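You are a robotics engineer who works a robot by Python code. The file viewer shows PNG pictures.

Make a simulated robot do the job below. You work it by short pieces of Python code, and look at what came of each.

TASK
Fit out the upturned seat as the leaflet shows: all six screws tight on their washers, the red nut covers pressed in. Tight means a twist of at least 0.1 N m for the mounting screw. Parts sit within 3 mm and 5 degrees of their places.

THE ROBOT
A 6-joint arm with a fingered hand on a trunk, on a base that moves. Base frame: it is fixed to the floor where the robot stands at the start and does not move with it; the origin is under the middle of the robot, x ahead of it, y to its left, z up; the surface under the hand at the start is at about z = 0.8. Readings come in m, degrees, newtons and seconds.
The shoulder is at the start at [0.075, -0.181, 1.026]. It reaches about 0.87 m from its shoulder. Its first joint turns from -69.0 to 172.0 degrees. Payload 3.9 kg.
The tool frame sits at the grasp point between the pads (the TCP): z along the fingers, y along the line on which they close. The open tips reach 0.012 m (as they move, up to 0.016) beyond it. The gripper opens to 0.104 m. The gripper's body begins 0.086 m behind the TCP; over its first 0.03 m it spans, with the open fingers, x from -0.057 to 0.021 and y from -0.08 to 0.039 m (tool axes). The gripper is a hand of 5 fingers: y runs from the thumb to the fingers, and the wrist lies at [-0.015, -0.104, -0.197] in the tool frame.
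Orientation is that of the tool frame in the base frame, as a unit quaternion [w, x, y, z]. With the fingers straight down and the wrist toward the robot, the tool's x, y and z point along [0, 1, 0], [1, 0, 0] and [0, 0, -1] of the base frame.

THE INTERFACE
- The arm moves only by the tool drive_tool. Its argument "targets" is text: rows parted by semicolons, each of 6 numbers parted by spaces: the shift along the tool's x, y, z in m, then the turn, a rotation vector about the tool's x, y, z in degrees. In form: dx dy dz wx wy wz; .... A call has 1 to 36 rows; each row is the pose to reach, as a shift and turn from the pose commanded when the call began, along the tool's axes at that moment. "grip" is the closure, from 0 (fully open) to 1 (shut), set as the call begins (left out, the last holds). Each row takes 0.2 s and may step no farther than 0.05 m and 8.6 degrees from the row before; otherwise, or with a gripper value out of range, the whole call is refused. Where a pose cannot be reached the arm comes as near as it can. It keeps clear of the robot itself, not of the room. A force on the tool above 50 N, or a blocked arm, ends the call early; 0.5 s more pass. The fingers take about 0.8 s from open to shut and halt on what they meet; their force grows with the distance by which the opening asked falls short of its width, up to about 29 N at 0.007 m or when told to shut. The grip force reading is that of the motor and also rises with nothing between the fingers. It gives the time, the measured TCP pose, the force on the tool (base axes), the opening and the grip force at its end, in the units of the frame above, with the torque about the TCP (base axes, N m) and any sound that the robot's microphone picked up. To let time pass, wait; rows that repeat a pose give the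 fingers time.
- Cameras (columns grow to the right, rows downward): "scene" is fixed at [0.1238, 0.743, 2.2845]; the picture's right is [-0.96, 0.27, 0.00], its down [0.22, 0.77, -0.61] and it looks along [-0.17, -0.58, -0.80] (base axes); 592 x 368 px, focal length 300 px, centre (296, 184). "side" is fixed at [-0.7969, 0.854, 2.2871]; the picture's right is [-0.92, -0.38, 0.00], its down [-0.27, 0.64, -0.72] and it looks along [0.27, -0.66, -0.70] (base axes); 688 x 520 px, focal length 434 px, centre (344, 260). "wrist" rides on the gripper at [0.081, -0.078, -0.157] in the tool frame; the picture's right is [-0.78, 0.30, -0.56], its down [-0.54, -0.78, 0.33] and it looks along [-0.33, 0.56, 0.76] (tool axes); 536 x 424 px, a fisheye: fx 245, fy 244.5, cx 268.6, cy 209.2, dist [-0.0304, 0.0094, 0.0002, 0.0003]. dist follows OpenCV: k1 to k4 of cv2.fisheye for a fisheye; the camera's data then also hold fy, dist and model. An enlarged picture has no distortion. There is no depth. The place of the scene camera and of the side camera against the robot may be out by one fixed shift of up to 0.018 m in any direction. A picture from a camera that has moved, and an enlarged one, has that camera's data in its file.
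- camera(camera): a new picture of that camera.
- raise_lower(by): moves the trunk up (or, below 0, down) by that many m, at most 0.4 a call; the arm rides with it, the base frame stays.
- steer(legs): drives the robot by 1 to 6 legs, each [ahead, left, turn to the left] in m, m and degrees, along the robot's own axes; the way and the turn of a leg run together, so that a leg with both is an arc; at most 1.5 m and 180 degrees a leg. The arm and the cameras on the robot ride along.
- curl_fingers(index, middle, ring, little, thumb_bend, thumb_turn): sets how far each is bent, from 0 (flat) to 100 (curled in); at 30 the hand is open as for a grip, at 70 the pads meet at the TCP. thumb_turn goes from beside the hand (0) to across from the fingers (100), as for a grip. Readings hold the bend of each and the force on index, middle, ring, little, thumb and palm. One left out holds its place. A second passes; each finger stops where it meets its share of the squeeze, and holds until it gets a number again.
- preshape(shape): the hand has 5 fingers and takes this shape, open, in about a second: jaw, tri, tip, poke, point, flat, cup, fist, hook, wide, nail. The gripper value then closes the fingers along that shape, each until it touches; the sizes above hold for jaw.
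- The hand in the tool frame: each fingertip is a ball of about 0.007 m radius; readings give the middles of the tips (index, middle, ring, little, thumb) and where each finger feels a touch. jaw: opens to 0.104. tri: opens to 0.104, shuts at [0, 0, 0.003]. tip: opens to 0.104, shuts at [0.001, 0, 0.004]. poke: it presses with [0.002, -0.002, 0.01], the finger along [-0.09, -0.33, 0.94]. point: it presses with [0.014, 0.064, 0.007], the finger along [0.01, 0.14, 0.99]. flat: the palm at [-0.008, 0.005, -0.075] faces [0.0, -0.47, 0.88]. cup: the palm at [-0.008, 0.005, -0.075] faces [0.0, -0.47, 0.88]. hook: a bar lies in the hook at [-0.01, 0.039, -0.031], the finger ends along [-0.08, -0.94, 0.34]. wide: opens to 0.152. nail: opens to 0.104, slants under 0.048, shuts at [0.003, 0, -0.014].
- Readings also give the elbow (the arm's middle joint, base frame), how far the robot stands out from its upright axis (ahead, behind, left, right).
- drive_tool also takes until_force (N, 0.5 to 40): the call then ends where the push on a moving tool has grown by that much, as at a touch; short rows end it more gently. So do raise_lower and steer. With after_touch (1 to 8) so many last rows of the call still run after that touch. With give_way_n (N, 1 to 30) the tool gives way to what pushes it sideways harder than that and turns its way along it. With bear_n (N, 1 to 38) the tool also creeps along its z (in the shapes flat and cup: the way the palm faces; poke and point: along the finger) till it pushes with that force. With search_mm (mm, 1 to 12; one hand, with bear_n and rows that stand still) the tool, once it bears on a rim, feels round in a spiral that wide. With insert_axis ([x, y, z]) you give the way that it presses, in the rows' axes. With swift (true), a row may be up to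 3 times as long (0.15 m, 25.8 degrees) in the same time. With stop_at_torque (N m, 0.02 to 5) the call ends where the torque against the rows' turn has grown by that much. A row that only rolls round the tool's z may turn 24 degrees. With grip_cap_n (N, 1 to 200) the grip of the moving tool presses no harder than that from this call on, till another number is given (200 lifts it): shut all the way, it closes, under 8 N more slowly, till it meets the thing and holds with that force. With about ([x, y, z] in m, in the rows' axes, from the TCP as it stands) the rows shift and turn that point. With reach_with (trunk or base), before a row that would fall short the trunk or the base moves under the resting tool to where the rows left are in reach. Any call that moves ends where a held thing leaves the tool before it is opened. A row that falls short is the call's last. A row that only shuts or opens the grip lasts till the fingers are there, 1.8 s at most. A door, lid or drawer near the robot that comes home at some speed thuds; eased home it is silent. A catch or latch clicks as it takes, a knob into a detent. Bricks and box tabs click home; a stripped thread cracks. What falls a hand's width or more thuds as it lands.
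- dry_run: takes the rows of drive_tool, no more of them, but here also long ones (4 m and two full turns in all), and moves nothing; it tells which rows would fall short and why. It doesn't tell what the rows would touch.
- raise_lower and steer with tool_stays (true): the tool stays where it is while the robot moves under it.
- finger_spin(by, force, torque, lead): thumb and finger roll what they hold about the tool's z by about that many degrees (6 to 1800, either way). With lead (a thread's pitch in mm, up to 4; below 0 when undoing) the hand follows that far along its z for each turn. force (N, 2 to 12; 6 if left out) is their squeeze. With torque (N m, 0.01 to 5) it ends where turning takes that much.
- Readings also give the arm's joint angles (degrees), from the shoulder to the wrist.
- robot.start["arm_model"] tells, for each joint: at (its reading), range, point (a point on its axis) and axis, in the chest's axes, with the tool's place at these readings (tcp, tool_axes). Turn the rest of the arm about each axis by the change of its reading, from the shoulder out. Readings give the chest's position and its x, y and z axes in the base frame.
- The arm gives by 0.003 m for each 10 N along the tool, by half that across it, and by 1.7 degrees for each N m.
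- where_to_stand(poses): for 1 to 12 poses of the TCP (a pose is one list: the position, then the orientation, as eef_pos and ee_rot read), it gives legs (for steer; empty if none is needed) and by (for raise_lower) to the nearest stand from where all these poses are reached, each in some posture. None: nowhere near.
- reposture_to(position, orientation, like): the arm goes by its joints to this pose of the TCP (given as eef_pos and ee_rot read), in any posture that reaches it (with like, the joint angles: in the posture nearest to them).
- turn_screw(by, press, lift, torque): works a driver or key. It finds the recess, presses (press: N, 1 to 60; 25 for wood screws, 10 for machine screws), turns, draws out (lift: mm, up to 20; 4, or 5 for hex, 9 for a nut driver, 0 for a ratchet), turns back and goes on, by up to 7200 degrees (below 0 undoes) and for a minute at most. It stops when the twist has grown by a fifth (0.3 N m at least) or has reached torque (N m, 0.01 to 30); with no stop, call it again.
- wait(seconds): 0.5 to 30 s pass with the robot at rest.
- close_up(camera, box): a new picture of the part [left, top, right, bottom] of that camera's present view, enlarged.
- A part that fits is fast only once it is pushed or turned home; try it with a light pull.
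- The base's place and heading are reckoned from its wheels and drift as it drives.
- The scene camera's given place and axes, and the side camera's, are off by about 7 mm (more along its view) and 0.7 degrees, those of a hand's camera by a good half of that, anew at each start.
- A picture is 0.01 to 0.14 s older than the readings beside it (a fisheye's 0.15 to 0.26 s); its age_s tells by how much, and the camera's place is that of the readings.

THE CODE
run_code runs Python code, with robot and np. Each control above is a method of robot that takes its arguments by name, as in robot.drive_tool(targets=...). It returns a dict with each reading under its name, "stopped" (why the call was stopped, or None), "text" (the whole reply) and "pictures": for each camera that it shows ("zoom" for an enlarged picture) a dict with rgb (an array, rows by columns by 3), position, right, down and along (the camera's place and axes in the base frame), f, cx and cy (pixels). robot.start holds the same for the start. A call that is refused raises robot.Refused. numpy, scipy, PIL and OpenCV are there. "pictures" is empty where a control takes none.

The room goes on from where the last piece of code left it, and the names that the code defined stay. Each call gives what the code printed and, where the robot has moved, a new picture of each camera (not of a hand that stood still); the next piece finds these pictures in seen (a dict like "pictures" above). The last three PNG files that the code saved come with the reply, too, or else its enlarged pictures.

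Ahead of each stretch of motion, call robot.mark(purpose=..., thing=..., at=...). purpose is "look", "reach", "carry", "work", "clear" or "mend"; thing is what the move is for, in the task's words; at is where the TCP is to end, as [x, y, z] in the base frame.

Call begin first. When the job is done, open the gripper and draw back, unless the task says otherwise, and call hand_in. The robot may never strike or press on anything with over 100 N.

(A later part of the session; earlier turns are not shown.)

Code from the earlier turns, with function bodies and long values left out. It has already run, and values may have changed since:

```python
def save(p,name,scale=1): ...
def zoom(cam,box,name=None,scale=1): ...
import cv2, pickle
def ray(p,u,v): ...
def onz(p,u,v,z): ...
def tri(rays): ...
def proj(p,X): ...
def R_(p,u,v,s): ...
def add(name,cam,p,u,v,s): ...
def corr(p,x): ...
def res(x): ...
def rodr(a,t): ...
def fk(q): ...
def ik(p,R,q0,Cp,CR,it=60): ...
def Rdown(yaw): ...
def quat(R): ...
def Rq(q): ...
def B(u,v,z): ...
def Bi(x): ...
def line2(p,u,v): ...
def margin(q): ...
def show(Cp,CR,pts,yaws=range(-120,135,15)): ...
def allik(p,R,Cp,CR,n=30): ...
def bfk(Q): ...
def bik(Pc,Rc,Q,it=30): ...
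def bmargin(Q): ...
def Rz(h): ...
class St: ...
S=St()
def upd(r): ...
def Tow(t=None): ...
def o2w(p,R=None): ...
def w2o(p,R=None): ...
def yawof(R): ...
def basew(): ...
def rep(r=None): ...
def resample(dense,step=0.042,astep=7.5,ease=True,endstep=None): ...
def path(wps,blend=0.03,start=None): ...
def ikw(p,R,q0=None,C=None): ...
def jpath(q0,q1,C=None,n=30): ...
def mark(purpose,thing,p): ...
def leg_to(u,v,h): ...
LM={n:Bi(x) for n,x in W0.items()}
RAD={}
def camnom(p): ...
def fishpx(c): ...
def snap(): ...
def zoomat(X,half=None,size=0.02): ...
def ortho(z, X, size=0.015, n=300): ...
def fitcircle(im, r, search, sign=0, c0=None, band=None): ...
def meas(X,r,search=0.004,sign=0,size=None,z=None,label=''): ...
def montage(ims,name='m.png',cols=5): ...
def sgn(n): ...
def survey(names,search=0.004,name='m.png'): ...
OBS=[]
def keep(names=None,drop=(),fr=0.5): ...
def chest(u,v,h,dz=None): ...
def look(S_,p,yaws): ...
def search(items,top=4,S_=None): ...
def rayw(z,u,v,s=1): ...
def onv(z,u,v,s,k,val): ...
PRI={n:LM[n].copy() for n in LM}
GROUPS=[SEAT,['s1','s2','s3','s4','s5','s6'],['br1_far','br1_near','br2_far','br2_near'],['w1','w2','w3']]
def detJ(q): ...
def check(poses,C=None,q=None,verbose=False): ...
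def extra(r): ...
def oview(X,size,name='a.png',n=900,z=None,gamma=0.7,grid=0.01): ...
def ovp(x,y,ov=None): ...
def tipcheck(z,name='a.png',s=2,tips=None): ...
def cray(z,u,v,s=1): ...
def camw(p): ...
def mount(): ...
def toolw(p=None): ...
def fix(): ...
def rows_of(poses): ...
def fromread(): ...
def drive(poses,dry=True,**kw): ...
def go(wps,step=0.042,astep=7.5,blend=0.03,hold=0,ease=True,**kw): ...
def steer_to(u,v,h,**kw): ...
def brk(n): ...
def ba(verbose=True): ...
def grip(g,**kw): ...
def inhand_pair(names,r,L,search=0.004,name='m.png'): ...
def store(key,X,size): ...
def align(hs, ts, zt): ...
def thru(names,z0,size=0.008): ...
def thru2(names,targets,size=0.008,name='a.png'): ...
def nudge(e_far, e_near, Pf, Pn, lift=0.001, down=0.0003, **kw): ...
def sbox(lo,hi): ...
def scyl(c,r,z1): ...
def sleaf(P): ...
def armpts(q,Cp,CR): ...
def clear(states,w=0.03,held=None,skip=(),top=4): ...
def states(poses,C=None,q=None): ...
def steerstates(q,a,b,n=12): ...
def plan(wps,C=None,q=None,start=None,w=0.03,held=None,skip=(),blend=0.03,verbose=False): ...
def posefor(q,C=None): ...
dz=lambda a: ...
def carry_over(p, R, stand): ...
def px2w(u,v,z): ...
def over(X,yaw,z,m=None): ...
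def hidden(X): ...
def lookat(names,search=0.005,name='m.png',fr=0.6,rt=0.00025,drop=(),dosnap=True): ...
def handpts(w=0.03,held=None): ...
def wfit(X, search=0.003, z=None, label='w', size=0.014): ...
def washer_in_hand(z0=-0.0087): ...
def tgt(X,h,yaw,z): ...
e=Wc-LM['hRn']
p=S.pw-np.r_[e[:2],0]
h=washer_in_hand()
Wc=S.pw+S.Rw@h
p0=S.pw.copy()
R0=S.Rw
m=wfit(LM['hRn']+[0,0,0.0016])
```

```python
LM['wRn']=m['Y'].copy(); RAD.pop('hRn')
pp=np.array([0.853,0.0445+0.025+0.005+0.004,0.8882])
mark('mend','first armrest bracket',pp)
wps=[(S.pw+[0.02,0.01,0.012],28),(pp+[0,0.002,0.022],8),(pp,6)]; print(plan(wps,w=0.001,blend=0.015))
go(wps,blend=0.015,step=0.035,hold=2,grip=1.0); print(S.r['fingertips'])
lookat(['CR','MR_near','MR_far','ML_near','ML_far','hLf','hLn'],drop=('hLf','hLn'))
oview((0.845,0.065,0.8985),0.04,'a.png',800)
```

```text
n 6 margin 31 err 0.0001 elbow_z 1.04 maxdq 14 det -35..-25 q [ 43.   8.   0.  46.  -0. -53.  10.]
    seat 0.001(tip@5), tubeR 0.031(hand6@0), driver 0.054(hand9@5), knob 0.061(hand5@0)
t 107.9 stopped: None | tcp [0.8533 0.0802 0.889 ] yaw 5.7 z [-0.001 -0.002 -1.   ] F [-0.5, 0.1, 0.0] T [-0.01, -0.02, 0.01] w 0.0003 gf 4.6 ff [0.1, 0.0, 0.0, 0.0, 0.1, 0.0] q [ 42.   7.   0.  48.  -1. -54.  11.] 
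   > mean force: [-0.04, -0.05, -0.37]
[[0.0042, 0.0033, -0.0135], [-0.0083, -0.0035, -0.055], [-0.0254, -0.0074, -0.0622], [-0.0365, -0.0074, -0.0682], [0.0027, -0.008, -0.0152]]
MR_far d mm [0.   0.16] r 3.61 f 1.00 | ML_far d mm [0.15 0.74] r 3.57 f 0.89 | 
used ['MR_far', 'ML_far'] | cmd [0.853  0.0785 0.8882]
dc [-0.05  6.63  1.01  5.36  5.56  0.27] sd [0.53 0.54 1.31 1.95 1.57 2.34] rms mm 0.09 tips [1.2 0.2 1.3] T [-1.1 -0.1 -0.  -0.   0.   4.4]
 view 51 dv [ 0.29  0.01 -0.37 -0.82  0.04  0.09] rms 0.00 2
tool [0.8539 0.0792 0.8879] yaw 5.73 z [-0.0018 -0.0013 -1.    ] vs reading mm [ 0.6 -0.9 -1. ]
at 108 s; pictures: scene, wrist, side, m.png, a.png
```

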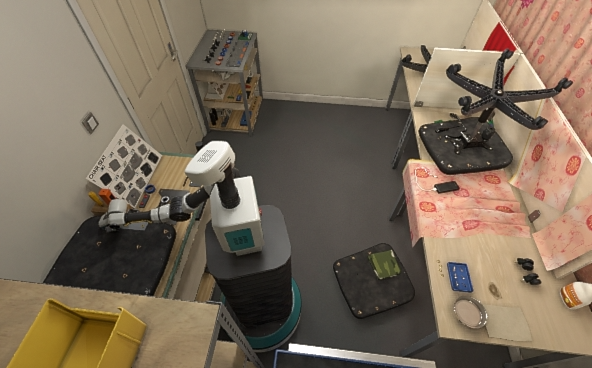

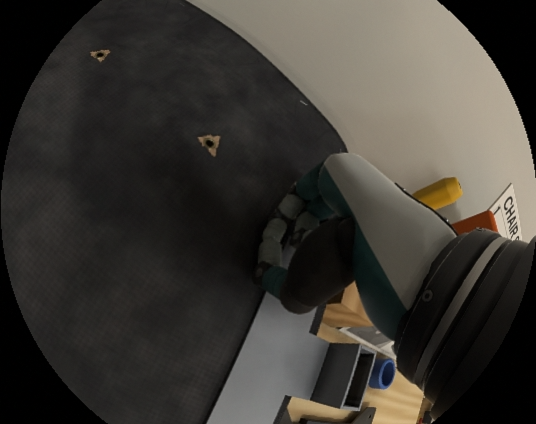

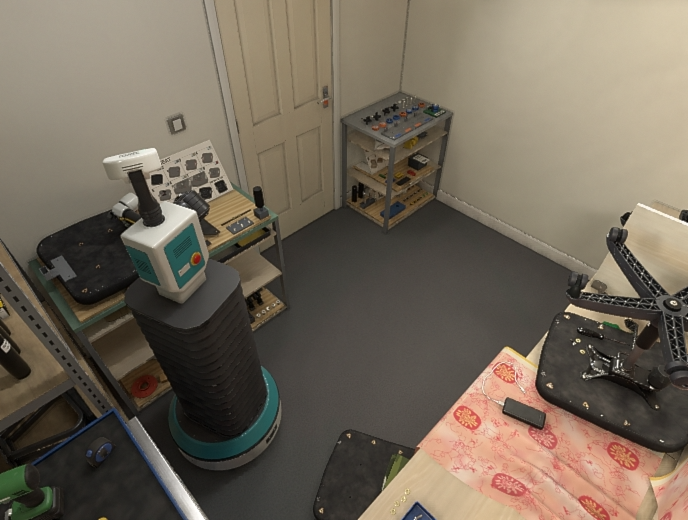

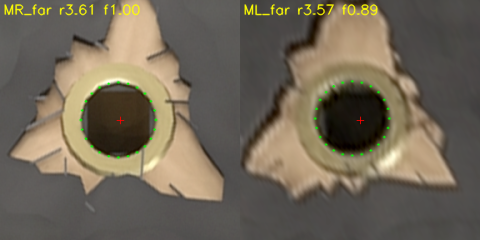

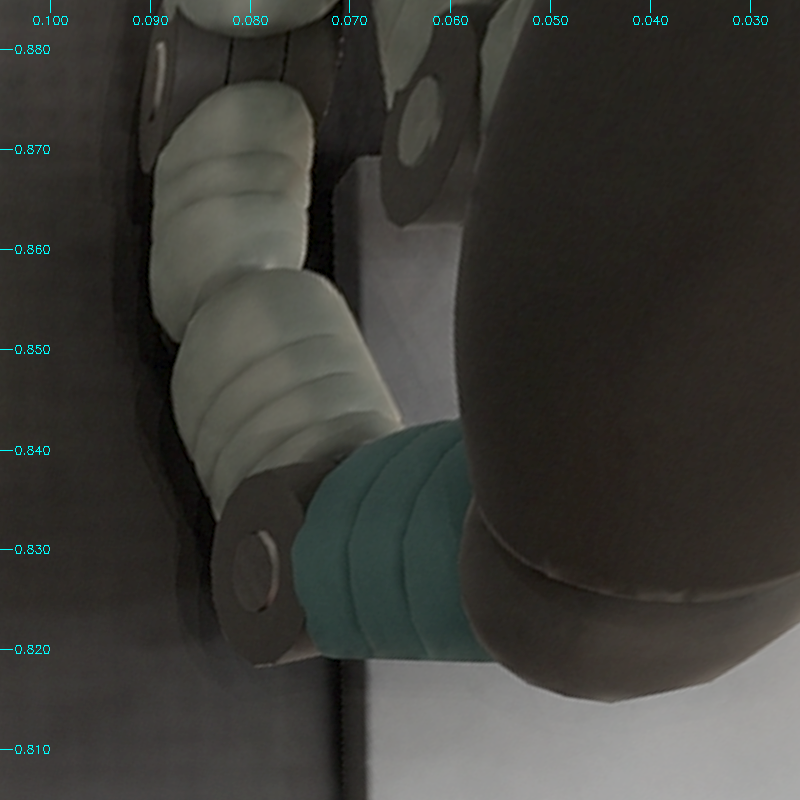

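```python
def edge_v(u,v,z=0.8985,half=0.006):
    X=np.array([u,v,z]); zz=zoomat(X,size=0.012); im=ortho(zz,X,half,240).astype(float).mean(2)[90:150].mean(0); g=np.gradient(cv2.GaussianBlur(im[None],(0,0),1.5)[0]); k=g.argmax(); w=g[k-4:k+5]; kk=(w*np.arange(k-4,k+5)).sum()/w.sum(); return v-(kk-119.5)*half/120
e0=[edge_v(0.81,0.068),edge_v(0.76,0.068)]; print(e0)
p0=S.pw.copy(); R0=S.Rw
drive([(p0+[0,-0.003,0],R0),(p0+[0,-0.0055,0],R0)]+[(p0+[0.0006,-0.007,0],R0)]*3)
lookat(['MR_far','ML_far']); print([edge_v(0.81,0.068),edge_v(0.76,0.068)])
oview((0.845,0.065,0.8985),0.04,'a.png',800)
```

```text
[np.float64(0.06831870012584472), np.float64(0.06750980881770577)]
t 109.9 stopped: None | tcp [0.8514 0.0712 0.8893] yaw 5.7 z [-0.002 -0.003 -1.   ] F [0.5, 0.1, -0.1] T [0.02, -0.02, -0.02] w 0.0003 gf 4.8 ff [0.1, 0.0, 0.0, 0.0, 0.0, 0.0] q [ 42.   8.   0.  48.  -0. -54.  10.] 
   > mean force: [0.06, 0.28, -0.07]
MR_far d mm [ 0.22 -0.01] r 3.58 f 1.00 | ML_far d mm [ 0.36 -0.78] r 3.53 f 0.88 | 
used ['MR_far', 'ML_far'] | cmd [0.8545 0.0722 0.8879]
dc [-0.04  6.64  1.03  5.35  5.54  0.34] sd [0.53 0.54 1.31 1.93 1.56 2.3 ] rms mm 0.09 tips [1.2 0.2 1.3] T [-1.1 -0.1 -0.  -0.  -0.   4.6]
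 view 52 dv [-0.64 -0.24  0.66  0.31  0.08  1.  ] rms 0.01 2
tool [0.8543 0.0713 0.8888] yaw 5.72 z [-0.0006 -0.0017 -1.    ] vs reading mm [ 2.9  0.  -0.5]
[np.float64(0.06805785319196277), np.float64(0.06750369759047445)]
at 110 s; pictures: scene, wrist, side, m.png, a.png
```

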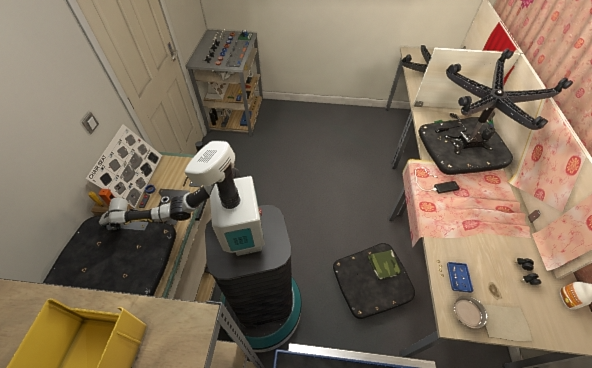

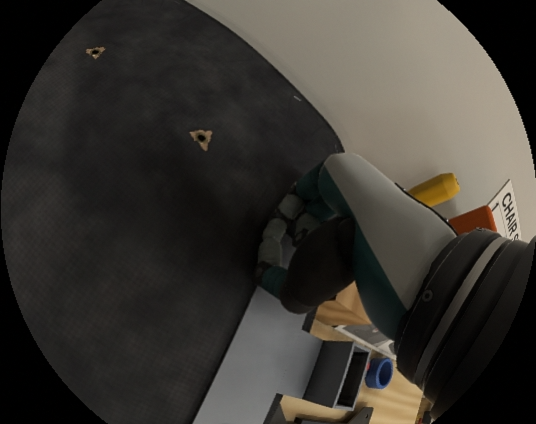

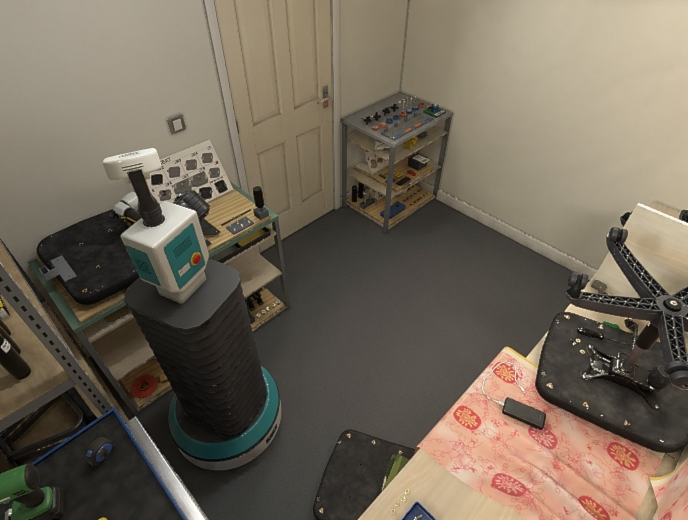

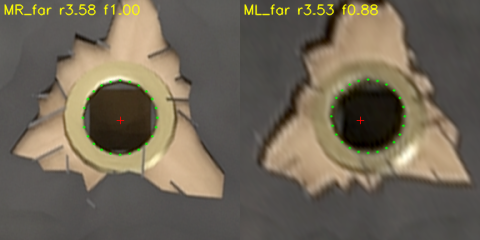

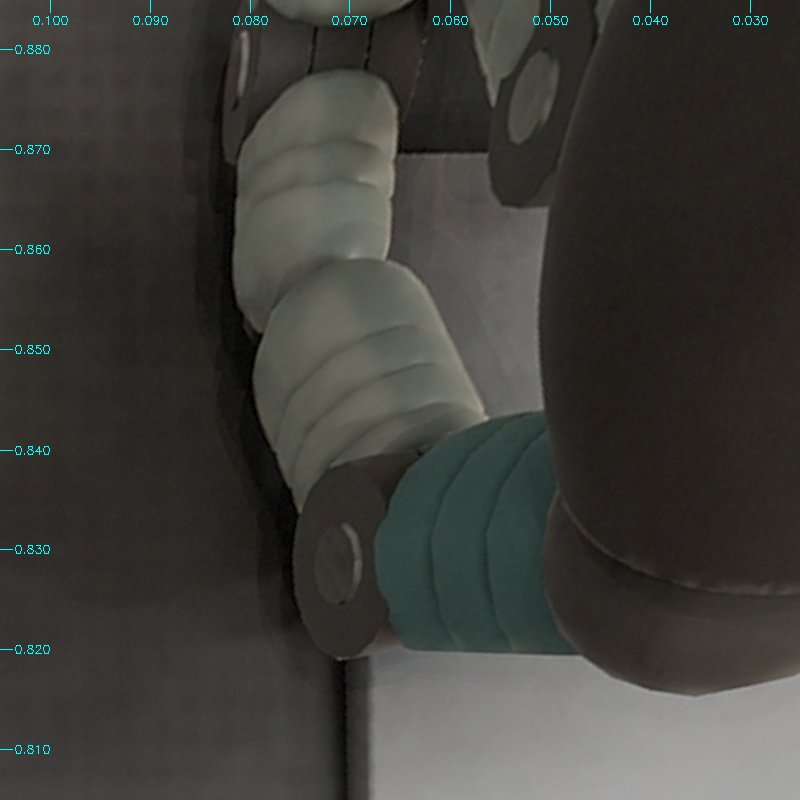

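```python
p0=S.pw.copy(); R0=S.Rw
drive([(p0+[0.0003,-0.0005,0],R0)]+[(p0+[0.0006,-0.0010,0],R0)]*3)
lookat(['MR_far','ML_far']); print([edge_v(0.81,0.068),edge_v(0.76,0.068)])
```

```text
t 110.8 stopped: None | tcp [0.8535 0.0699 0.8898] yaw 5.7 z [-0.002 -0.003 -1.   ] F [0.9, 0.7, 0.7] T [0.0, -0.02, -0.02] w 0.0003 gf 4.8 ff [0.0, 0.0, 0.0, 0.0, 0.1, 0.0] q [ 42.   8.   0.  48.  -0. -54.  10.] 
   > mean force: [0.16, 0.54, 0.15]
MR_far d mm [1.99 0.43] r 3.62 f 1.00 | ML_far d mm [2.   1.15] r 3.58 f 0.89 | 
used ['MR_far', 'ML_far'] | cmd [0.8549 0.0703 0.8888]
dc [-0.03  6.63  1.01  5.26  5.54  0.4 ] sd [0.53 0.54 1.31 1.91 1.56 2.27] rms mm 0.09 tips [1.2 0.2 1.3] T [-1.1 -0.1 -0.  -0.   0.   4.7]
 view 53 dv [-0.92 -0.26 -0.51 -0.07  1.42 -0.01] rms 0.00 2
tool [0.8537 0.0709 0.8891] yaw 5.69 z [-0.0016 -0.0027 -1.    ] vs reading mm [ 0.3  0.9 -0.7]
[np.float64(0.06766075096399997), np.float64(0.06735917892711876)]
at 111 s; pictures: scene, wrist, side, m.png
```

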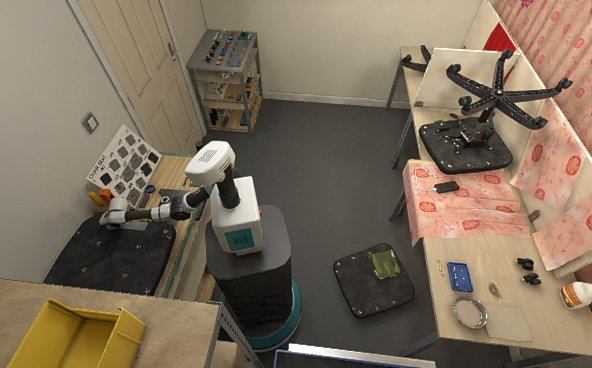

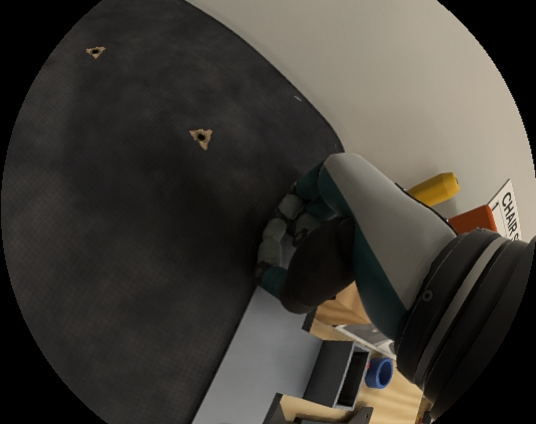

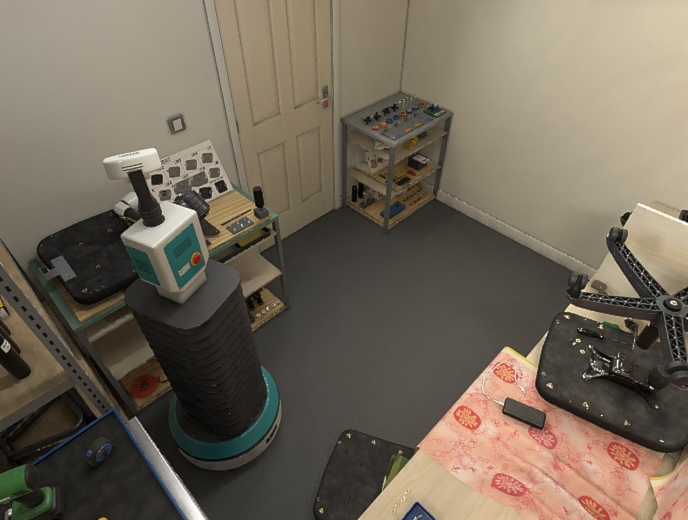

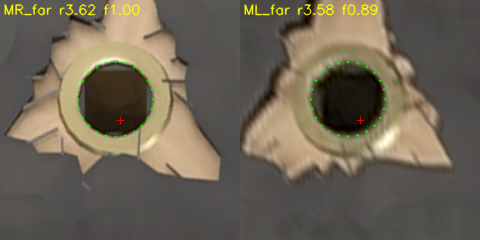

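```python
mark('reach','second washer',over(LM['w2'],-90,0.815))
p0=S.pw.copy(); R0=S.Rw
hov=over(LM['w2'],-90,0.85)
wps=[(p0+[0,0.004,0.004],R0),(p0+[-0.015,0.004,0.07],R0),((0.70,-0.15,0.965),-45),(hov+[0.005,0.01,0.08],-88),(hov,-90)]; print(plan(wps,w=0.011,blend=0.04))
go(wps,blend=0.04,hold=2,grip=0.79)
lookat(['w2','w3','w4','m2f','m2n','s1','s2','s3'])
```

```text
n 18 margin 23 err 0.0001 elbow_z 1.05 maxdq 11 det -36..-15 q [  2.  46.   0.  67.  10. -80. 100.]
    seat 0.019(tip@0), tubeR 0.040(tip@4), driver 0.042(hand6@2), table 0.042(tip@17)
t 115.6 stopped: None | tcp [ 0.6245 -0.372   0.8505] yaw -89.7 z [ 0.002  0.    -1.   ] F [-0.5, -0.3, -0.3] T [0.01, -0.02, 0.03] w 0.0224 gf 0.0 ff [0.0, 0.0, 0.0, 0.0, 0.0, 0.1] q [  1.  47.   0.  69.  11. -81. 101.] 
   > mean force: [-0.02, -0.26, -0.14]
w2 d mm [0.35 0.79] r 8.94 f 0.82 | w3 d mm [0.3  1.07] r 8.95 f 0.78 | w4 d mm [0.28 1.79] r 8.94 f 1.00 | m2f d mm [-0.14 -0.18] r 3.64 f 0.86 | m2n d mm [ 0.71 -0.  ] r 3.66 f 0.96 | s1 d mm [0.75 0.52] r 4.32 f 1.00 | 
used ['w2', 'w3', 'w4', 'm2f', 'm2n', 's1'] | cmd [ 0.6267 -0.3716  0.85  ]
dc [-0.04  6.61  1.03  5.22  5.57  0.45] sd [0.52 0.5  1.23 1.78 1.49 2.14] rms mm 0.08 tips [1.2 0.2 1.3] T [-1.  -0.2 -0.  -0.   0.   4.8]
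 view 54 dv [ 0.06 -0.03  0.91 -0.88  0.69  1.16] rms 0.01 6
tool [ 0.6267 -0.3741  0.8492] yaw -89.69 z [ 0.0036 -0.0001 -1.    ] vs reading mm [ 2.  -2.2 -1.3]
at 116 s; pictures: scene, wrist, side, m.png
```

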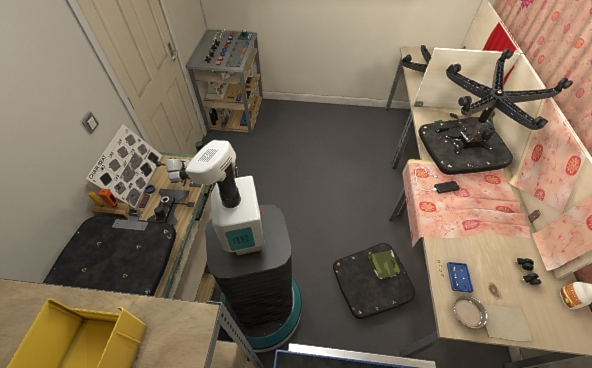

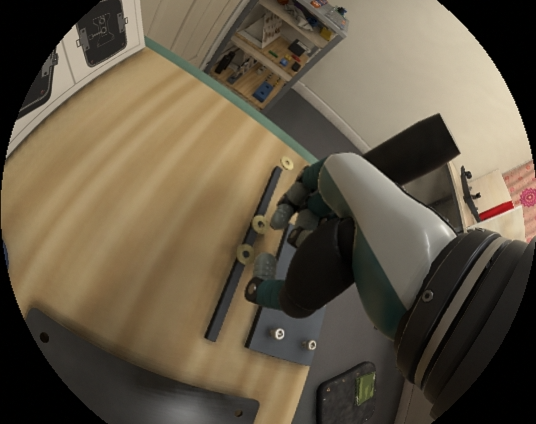

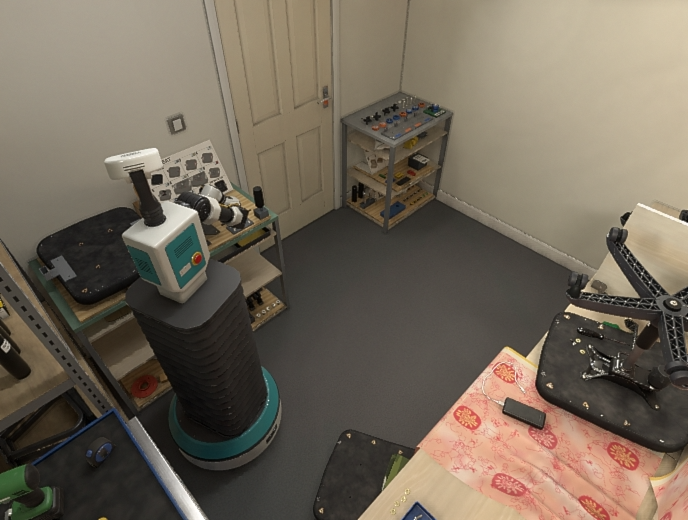

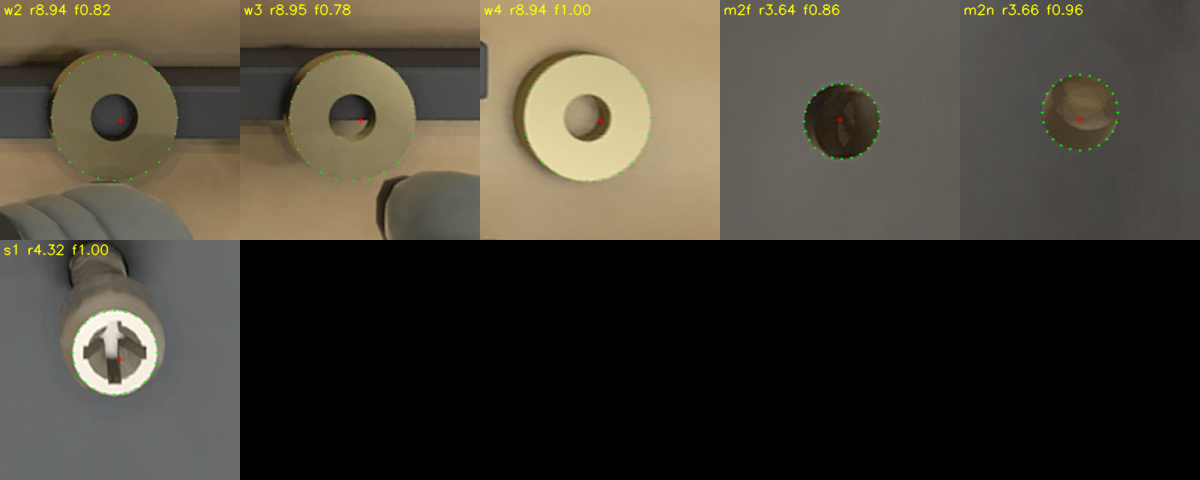

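```python
NM=np.array([0.0024,-0.001,0])
def pick_washer(n,yaw,off=(0,0,0)):
    zs=LM[n][2]-0.0016
    go([(over(LM[n]+off,yaw,zs-0.0072+0.0025),yaw)],step=0.02)
    r=drive([(S.pw,S.Rw)]*6,dry=False,bear_n=3); ff=r['finger forces']
    if ff[0]+ff[4]<1.2: r=drive([(S.pw,S.Rw)]*3,dry=False,bear_n=3); ff=r['finger forces']
    if min(ff[0],ff[4])<0.3: print('only one nail stands'); snap(); zoom('wrist',[225,190,305,280],'a.png',1.7); return False
    return pinch_lift(n)
def pinch_lift(n):
    r=drive([(S.pw,S.Rw)],dry=False,grip=1.0,grip_cap_n=5,bear_n=3)
    p0=S.pw.copy(); R0=S.Rw
    r=drive([(p0+[0,0,z],R0) for z in(0.004,0.012,0.02,0.028)],dry=False); RAD.pop(n,None)
    snap(); zoom('wrist',[225,190,305,280],'a.png',1.3); return 0.010<r['grip_width']<0.018
print(pick_washer('w2',-90))
```

```text
t 116.8 stopped: None | tcp [ 0.6251 -0.3701  0.8194] yaw -90.1 z [-0.009  0.004 -1.   ] F [0.1, -0.2, 0.1] T [-0.01, 0.01, 0.02] w 0.0224 gf 0.0 ff [0.0, 0.1, 0.0, 0.0, 0.0, 0.0] q [  5.  42.   0.  61.   6. -77. 100.] 
t 118.2 stopped: None | tcp [ 0.6254 -0.3705  0.8159] yaw -90.2 z [-0.008  0.    -1.   ] F [-0.2, -0.3, 4.1] T [-0.07, 0.0, -0.03] w 0.0223 gf 0.1 ff [3.2, 0.0, 0.0, 0.0, 0.4, 0.0] q [  6.  42.   0.  60.   6. -76. 100.] 
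   > mean force: [0.15, 0.18, 1.12]
   > touch: [[0.0036, 0.019, -0.0079], -, -, -, [0.0035, -0.0189, -0.0071]]
t 119.0 stopped: None | tcp [ 0.6261 -0.3729  0.8164] yaw -90.1 z [-0.006 -0.001 -1.   ] F [-0.7, -1.9, 3.5] T [-0.08, -0.03, -0.03] w 0.0126 gf 5.3 ff [5.4, 0.1, 0.0, 0.0, 1.4, 0.0] q [  6.  42.   0.  60.   5. -76. 100.] 
   > touch: [[0.003, 0.0128, -0.0069], -, -, -, [0.0025, -0.01, -0.0068]]
t 120.3 stopped: None | tcp [ 0.626  -0.3717  0.8417] yaw -90.2 z [-0.007  0.003 -1.   ] F [-0.1, -0.4, -0.6] T [-0.01, -0.02, -0.02] w 0.0118 gf 4.8 ff [3.9, 0.1, 0.0, 0.0, 3.8, 0.0] q [  2.  45.   0.  67.   9. -81. 100.] 
   > touch: [[0.0015, 0.0084, -0.0076], -, -, -, [0.0023, -0.0103, -0.0084]]
True
at 120 s; pictures: scene, wrist, side, a.png
```

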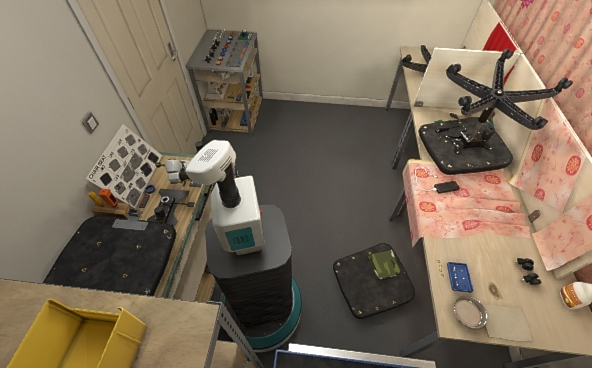

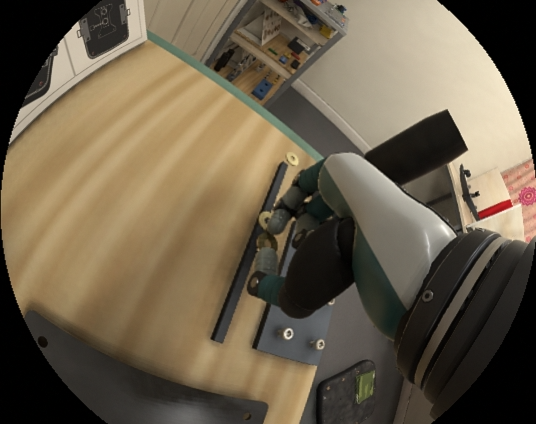

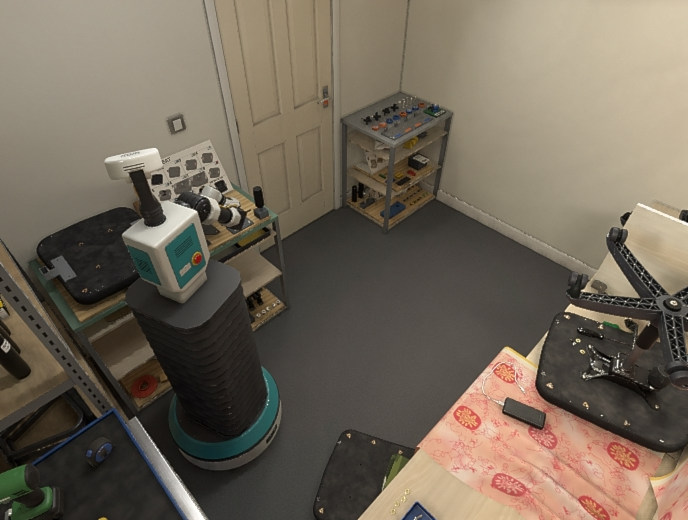

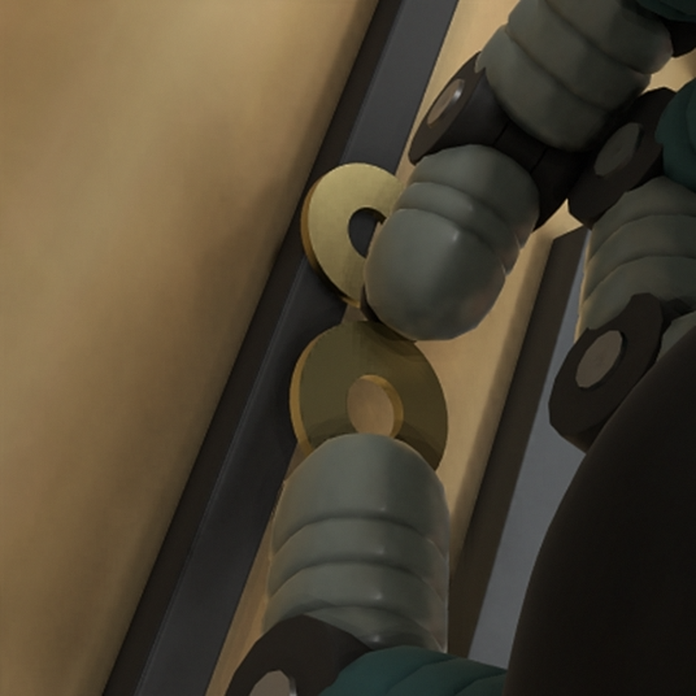

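```python
LM['hRf']=LM['BR_far']+[-0.0007,0.0004,0.0042]; PRI['hRf']=LM['hRf'].copy()
mark('carry','second washer to the right bracket',over(LM['hRf'],5,0.891))
hov=over(LM['hRf'],5,0.899-0.007+0.04)
wps=[((0.635,-0.35,0.95),-80),((0.76,-0.02,0.97),-10),(hov+[-0.01,0,0.03],3),(hov,5)]; print(plan(wps,w=0.009,blend=0.05))
go(wps,blend=0.05,hold=2)
lookat(['hRf','CR','MR_near','MR_far','ML_near','ML_far']); h=washer_in_hand(); print(LM['hRf']-LM['BR_far'])
thru2(['a'],['BR_far'])
```

```text
n 17 margin 26 err 0.0001 elbow_z 1.05 maxdq 11 det -36..-12 q [ 41.  12.   0.  57.   4. -62.   9.]
    driver 0.018(hand6@16), seat 0.045(tip@16), tubeR 0.046(tip@12), table 0.054(tip@0)
t 124.3 stopped: None | tcp [0.8548 0.0442 0.9298] yaw 4.8 z [-0.002  0.001 -1.   ] F [-0.1, -0.6, -0.2] T [0.0, 0.01, 0.0] w 0.0117 gf 5.3 ff [3.7, 0.0, 0.1, 0.0, 3.8, 0.1] q [ 41.  12.   0.  58.   3. -62.   9.] 
   > mean force: [0.4, -0.03, -0.37]
   > touch: [[0.0021, 0.008, -0.0079], -, -, -, [0.0029, -0.0101, -0.0083]]
hRf d mm [-0.88  0.15] r 3.81 f 0.75 | MR_far d mm [-0.51  1.14] r 3.60 f 1.00 | ML_far d mm [-0.13  1.53] r 3.53 f 0.79 | 
used ['hRf', 'MR_far', 'ML_far'] | cmd [0.8529 0.0411 0.932 ]
dc [-0.04  6.64  1.03  5.37  5.57  0.23] sd [0.52 0.5  1.23 1.77 1.49 2.13] rms mm 0.08 tips [1.2 0.2 1.3] T [-1.1 -0.2 -0.  -0.   0.   4.8]
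 view 56 dv [ 0.4  -0.69 -0.01 -2.12 -0.53  0.77] rms 0.01 3
tool [0.8551 0.0427 0.9312] yaw 4.83 z [-0.0008  0.0013 -1.    ] vs reading mm [ 0.3 -1.4  1.4]
washer in hand [ 0.0028 -0.0015 -0.0087] scale 0.987 f 0.29
[-0.0009 -0.0006  0.0043]
at 124 s; pictures: scene, wrist, side, m.png, w.png, a.png
```

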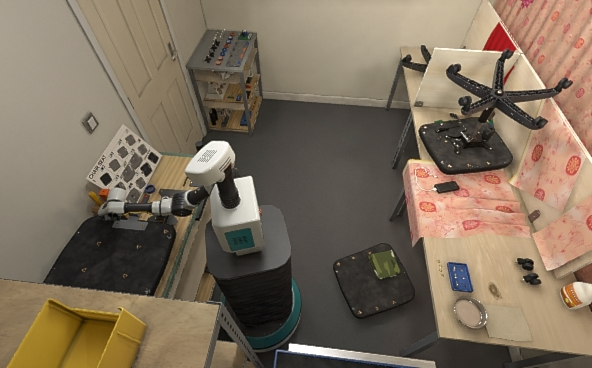

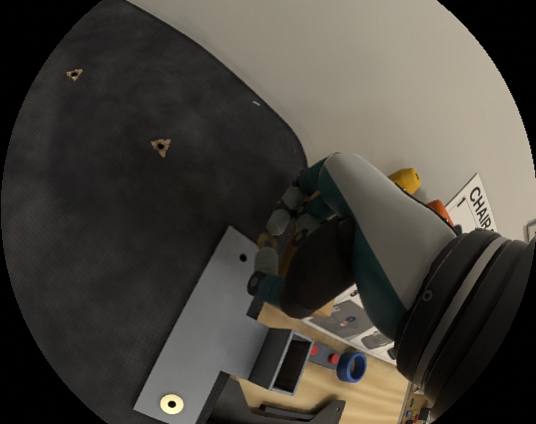

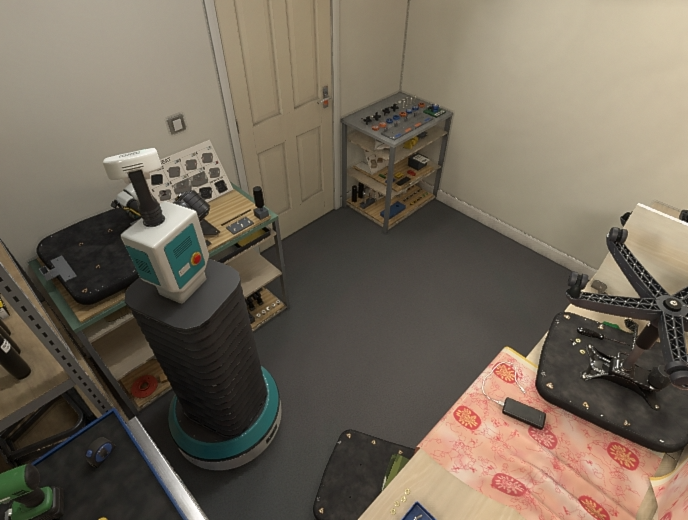

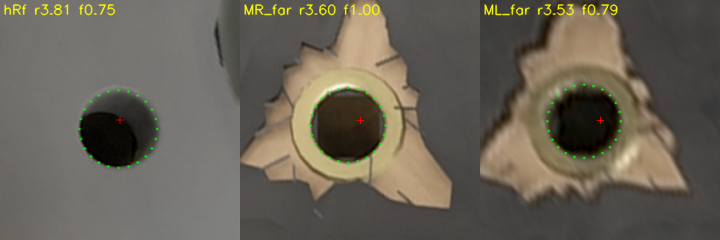

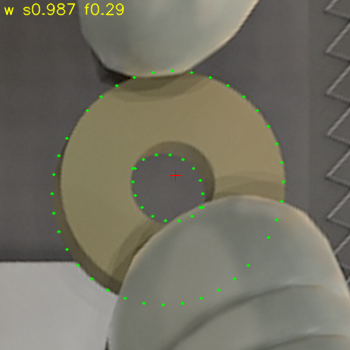

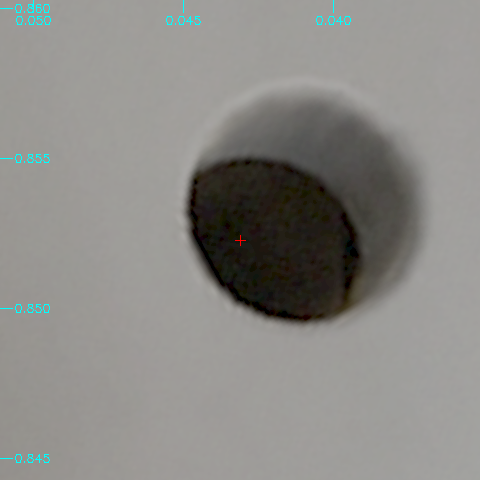

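```python
def survey(names,search=0.004,name='m.png'):
    out={}
    for n in names:
        m=wfit(LM[n],search,label=n,size=0.011+search) if n[0]=='W' and zoomat(LM[n]) is not None else (None if n[0]=='W' else meas(LM[n],RAD[n],search,sgn(n),label=n))
        if m and n[0]=='W': m['im']=cv2.resize(m['im'],(240,240),interpolation=cv2.INTER_AREA); m['fr']=min(1,m['fr']*1.5)
        if m: out[n]=m; print(n,((m['Y']-LM[n])*1000)[:2].round(1),'r%.2f f%.2f'%(m['r']*1000,m['fr']),end=' | ')
    print(); montage([m['im'] for m in out.values()],name); S.last=out; return out
def addW(n,X): LM[n]=np.array(X,float); PRI[n]=LM[n].copy(); RAD[n]=0.009
addW('WRn',LM['wRn']); GROUPS.append(['WRn','WRf','WLn','WLf'])
o=survey(['WRn']); keep(fr=0.4); ba(False); fix(); print('WRn-nut',LM['WRn']-LM['BR_near'],'hole-nut',LM['hRf']-LM['BR_far'])
def lower_washer(X,h,yaw,lms,zs=0.8985):
    p=tgt(X,h,yaw,zs-0.0072+0.0012); go([(p,yaw)],step=0.02,hold=2)
    lookat(lms); h=washer_in_hand(); S.Wc=S.pw+S.Rw@h; print('err mm',(S.Wc-X)*1000); return h
X=(2*LM['hRf']+LM['BR_far'])/3; X[2]=LM['hRf'][2]
h=lower_washer(X,h,5,['WRn','MR_far','ML_far','MR_near'])
```

```text
WRn [-1.   0.2] r9.16 f0.72 | 
dc [-0.04  6.64  1.03  5.37  5.57  0.24] sd [0.52 0.5  1.23 1.77 1.49 2.12] rms mm 0.08 tips [1.2 0.2 1.3] T [-1.1 -0.2 -0.  -0.   0.   4.8]
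 view 56 dv [ 0.4  -0.69 -0.01 -2.12 -0.53  0.77] rms 0.01 4
tool [0.8551 0.0427 0.9312] yaw 4.83 z [-0.0008  0.0013 -1.    ] vs reading mm [ 0.3 -1.4  1.4]
WRn-nut [-0.0013 -0.0006  0.006 ] hole-nut [-0.0009 -0.0006  0.0043]
t 125.5 stopped: None | tcp [0.8524 0.0407 0.8915] yaw 4.8 z [-0. -0. -1.] F [-0.1, -0.2, 1.4] T [-0.01, -0.04, -0.01] w 0.0118 gf 5.5 ff [5.7, 0.1, 0.0, 0.1, 4.3, 0.1] q [ 41.  12.   0.  51.   3. -55.   9.] 
   > mean force: [0.2, 0.33, 0.61]
   > touch: [[0.0031, 0.0095, -0.0075], -, -, -, [0.0027, -0.0098, -0.008]]
MR_far [-0.4  0.6] r3.60 f1.00 | ML_far [-0.2  1.1] r3.60 f0.97 | 
used ['MR_far', 'ML_far'] | cmd [0.8534 0.0401 0.8925]
dc [-0.05  6.66  1.03  5.43  5.58  0.12] sd [0.51 0.49 1.23 1.76 1.48 2.11] rms mm 0.08 tips [1.2 0.2 1.3] T [-1.1 -0.2 -0.  -0.   0.   4.8]
 view 57 dv [ 0.47 -0.29 -0.17 -1.39 -0.35 -0.02] rms 0.01 2
tool [0.8537 0.0396 0.8919] yaw 4.77 z [-0.001   0.0031 -1.    ] vs reading mm [ 1.2 -1.1  0.4]
washer in hand [ 0.0028 -0.0018 -0.0087] scale 1.011 f 0.35
err mm [-0.0309 -0.4772  2.2056]
at 126 s; pictures: scene, wrist, side, m.png, w.png
```

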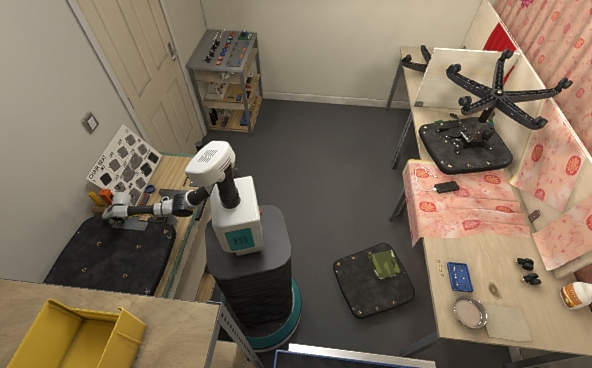

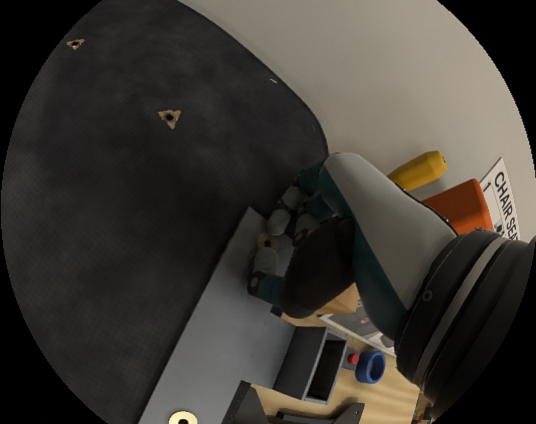

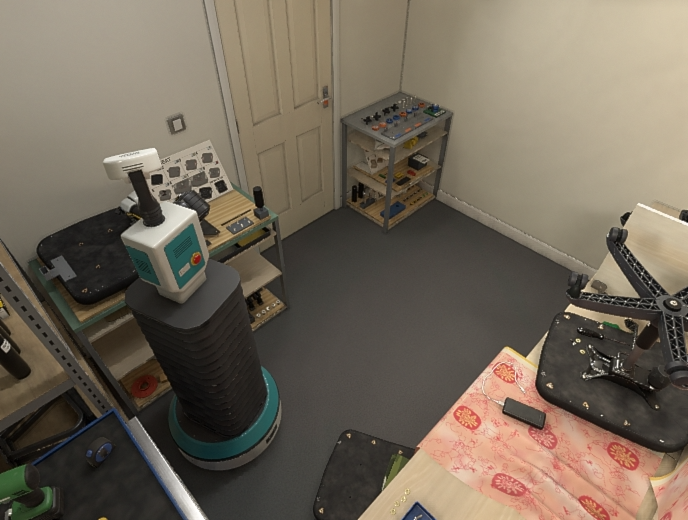

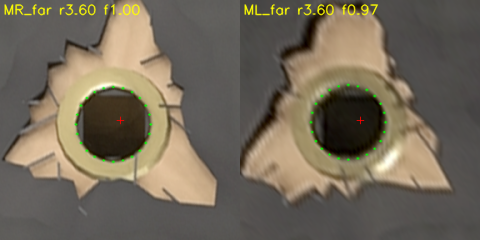

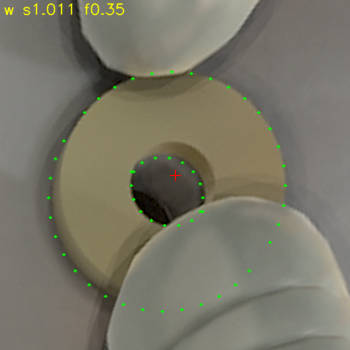

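```python
def release_washer(X,name,e,dz,lms,label):
    p=S.pw-np.r_[e[:2],0]; R0=S.Rw
    drive([(p+[0,0,0.0003],R0),(p-[0,0,dz],R0),(p-[0,0,dz],R0)],dry=False)
    mark('clear',label,S.pw+[0,0,0.03])
    drive([(S.pw,S.Rw)],dry=False,grip=0.79)
    p0=S.pw.copy(); drive([(p0+[0,0,z],R0) for z in(0.003,0.012,0.028,0.036,0.036,0.036)],dry=False)
    lookat(lms); m=wfit(X+[0,0,0.0016]); print('washer-aim',(m['Y']-X)*1000,m['sc'],m['fr']); montage([m['im']],'w.png'); addW(name,m['Y']); OBS.append((name,m['view'],m['d'],m['dist']))
RAD.pop('hRf')
release_washer(X,'WRf',np.array([0,-0.0006]),0.0003,['WRn','MR_far','ML_far','MR_near'],'second washer'); print(LM['WRf']-LM['BR_far'],LM['WRf']-LM['hRf'])
```

```text
t 126.2 stopped: None | tcp [0.8526 0.0406 0.8915] yaw 4.7 z [-0. -0. -1.] F [0.3, 0.0, 2.7] T [-0.01, -0.03, 0.02] w 0.0119 gf 4.7 ff [6.5, 0.0, 0.1, 0.1, 4.7, 0.1] q [ 41.  11.   0.  51.   3. -55.   9.] 
   > touch: [[0.0029, 0.0109, -0.007], -, -, -, [0.0031, -0.0106, -0.0083]]
t 127.5 stopped: None | tcp [0.8528 0.0411 0.8911] yaw 4.7 z [-0. -0. -1.] F [0.1, 1.1, 3.4] T [0.01, -0.02, -0.04] w 0.0227 gf 0.0 ff [1.7, 0.0, 0.1, 0.0, 0.4, 0.0] q [ 41.  11.   0.  51.   3. -55.   9.] 
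   > mean force: [0.05, 0.09, 2.55]
   > touch: [[0.0063, 0.0159, -0.0071], -, -, -, [0.003, -0.0199, -0.0066]]
t 129.0 stopped: None | tcp [0.8514 0.0399 0.928 ] yaw 4.7 z [-0.002  0.001 -1.   ] F [0.6, -0.3, -1.4] T [-0.02, -0.04, -0.01] w 0.0207 gf 0.1 ff [0.1, 0.0, 0.0, 0.0, 0.0, 0.0] q [ 40.  12.   0.  58.   4. -62.   9.] 
   > mean force: [-0.06, -0.05, 0.26]
WRn [ 0.4 -0.5] r9.11 f0.72 | MR_far [-0.1 -0.8] r3.60 f1.00 | ML_far [ 0.1 -0.6] r3.53 f0.88 | 
used ['WRn', 'MR_far', 'ML_far'] | cmd [0.8537 0.0402 0.9276]
dc [-0.05  6.65  1.06  5.4   5.61  0.17] sd [0.51 0.49 1.22 1.75 1.48 2.1 ] rms mm 0.08 tips [1.2 0.2 1.3] T [-1.1 -0.2 -0.  -0.   0.   4.9]
 view 58 dv [ 0.08  0.87  0.15 -1.22  0.25  0.27] rms 0.01 3
tool [0.8533 0.0401 0.9279] yaw 4.73 z [-0.0005  0.0024 -1.    ] vs reading mm [ 1.9  0.2 -0.1]
washer-aim [ 0.1412 -0.3473  1.6   ] 1.0009633512721967 0.48148148148148145
[-0.0004 -0.0007  0.0059] [ 0.0004 -0.0003  0.0016]
at 129 s; pictures: scene, wrist, side, m.png, w.png
```

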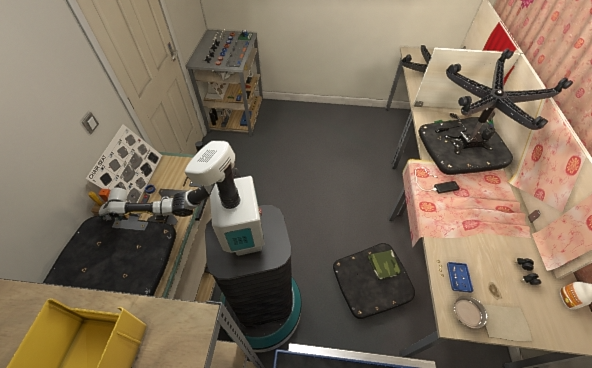

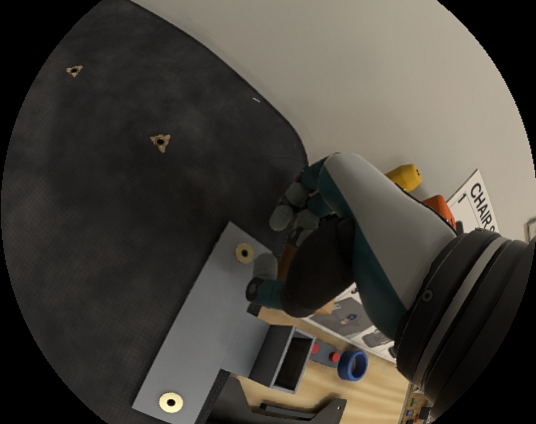

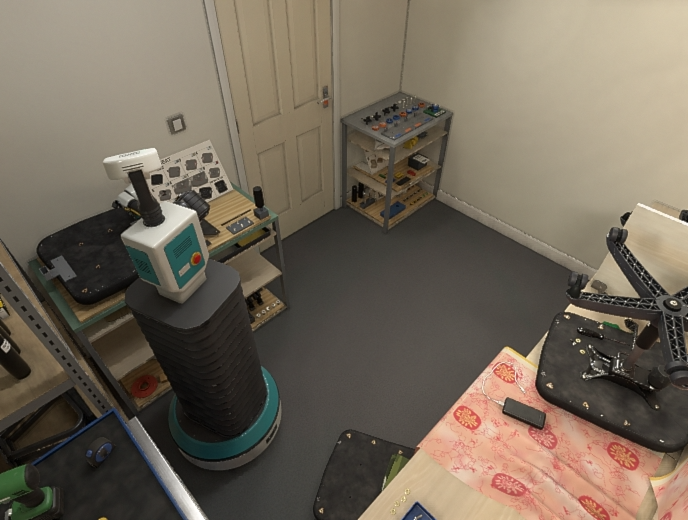

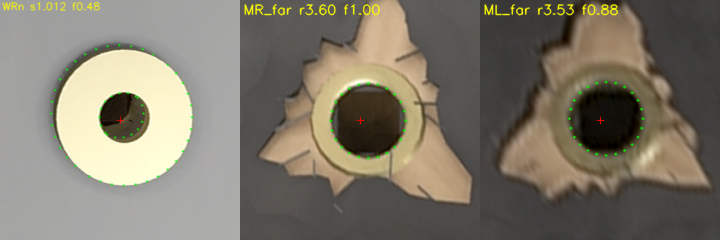

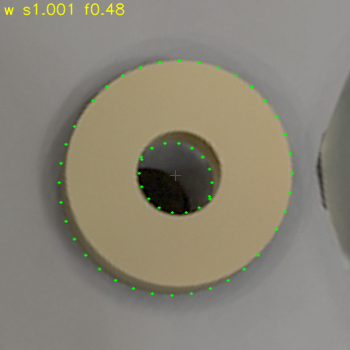

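```python
mark('reach','third washer',over(LM['w3'],-90,0.815))
hov=over(LM['w3'],-90,0.85)
wps=[(S.pw+[-0.03,0,0.035],0),((0.70,-0.15,0.965),-45),(hov+[0.005,0.01,0.08],-88),(hov,-90)]; print(plan(wps,w=0.011,blend=0.04))
print(plan([(over(LM['w3'],-90,0.815),-90)],None,S.planq,S.planp,0.011))
go(wps,blend=0.04,hold=2,grip=0.79)
lookat(['w3','w4','m2f','m2n','s1','s2','s4'])
```

```text
n 17 margin 23 err 0.0001 elbow_z 1.05 maxdq 12 det -36..-14 q [  4.  48.   0.  60.  12. -75.  97.]
    driver 0.023(hand6@0), lift 0.032(hand6@16), tubeR 0.042(tip@3), table 0.043(tip@16)
n 3 margin 41 err 0.0000 elbow_z 1.10 maxdq 6 det -21..-20 q [  9.  43.   0.  50.   7. -69.  96.]
    table 0.007(tip@2), liftbase 0.025(hand6@2), lift 0.032(hand6@0), mbox 0.076(arm6@2)
t 132.9 stopped: None | tcp [ 0.627  -0.4063  0.8491] yaw -89.5 z [ 0.002  0.002 -1.   ] F [0.6, 0.6, 0.1] T [0.03, -0.02, -0.01] w 0.0211 gf 0.1 ff [0.0, 0.0, 0.0, 0.0, 0.1, 0.0] q [  2.  48.   0.  63.  13. -76.  98.] 
   > mean force: [-0.26, -0.17, -0.25]
w3 [2.5 2.8] r8.89 f0.69 | s1 [2.7 2. ] r4.31 f1.00 | s2 [2.8 2.4] r4.32 f1.00 | s4 [2.9 2. ] r4.32 f1.00 | 
used ['w3', 's1', 's2', 's4'] | cmd [ 0.6238 -0.4057  0.85  ]
dc [-0.04  6.7   1.43  5.6   5.54  0.05] sd [0.51 0.48 1.2  1.7  1.45 2.03] rms mm 0.08 tips [1.2 0.2 1.3] T [-1.4 -0.4  0.  -0.1 -0.   4.7]
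 view 59 dv [-1.16 -1.24  0.99 -2.9   0.88 -0.31] rms 0.01 4
tool [ 0.6268 -0.4081  0.8495] yaw -89.58 z [ 0.0045 -0.0007 -1.    ] vs reading mm [ 0.2 -1.6  0.4]
at 133 s; pictures: scene, wrist, side, m.png
```

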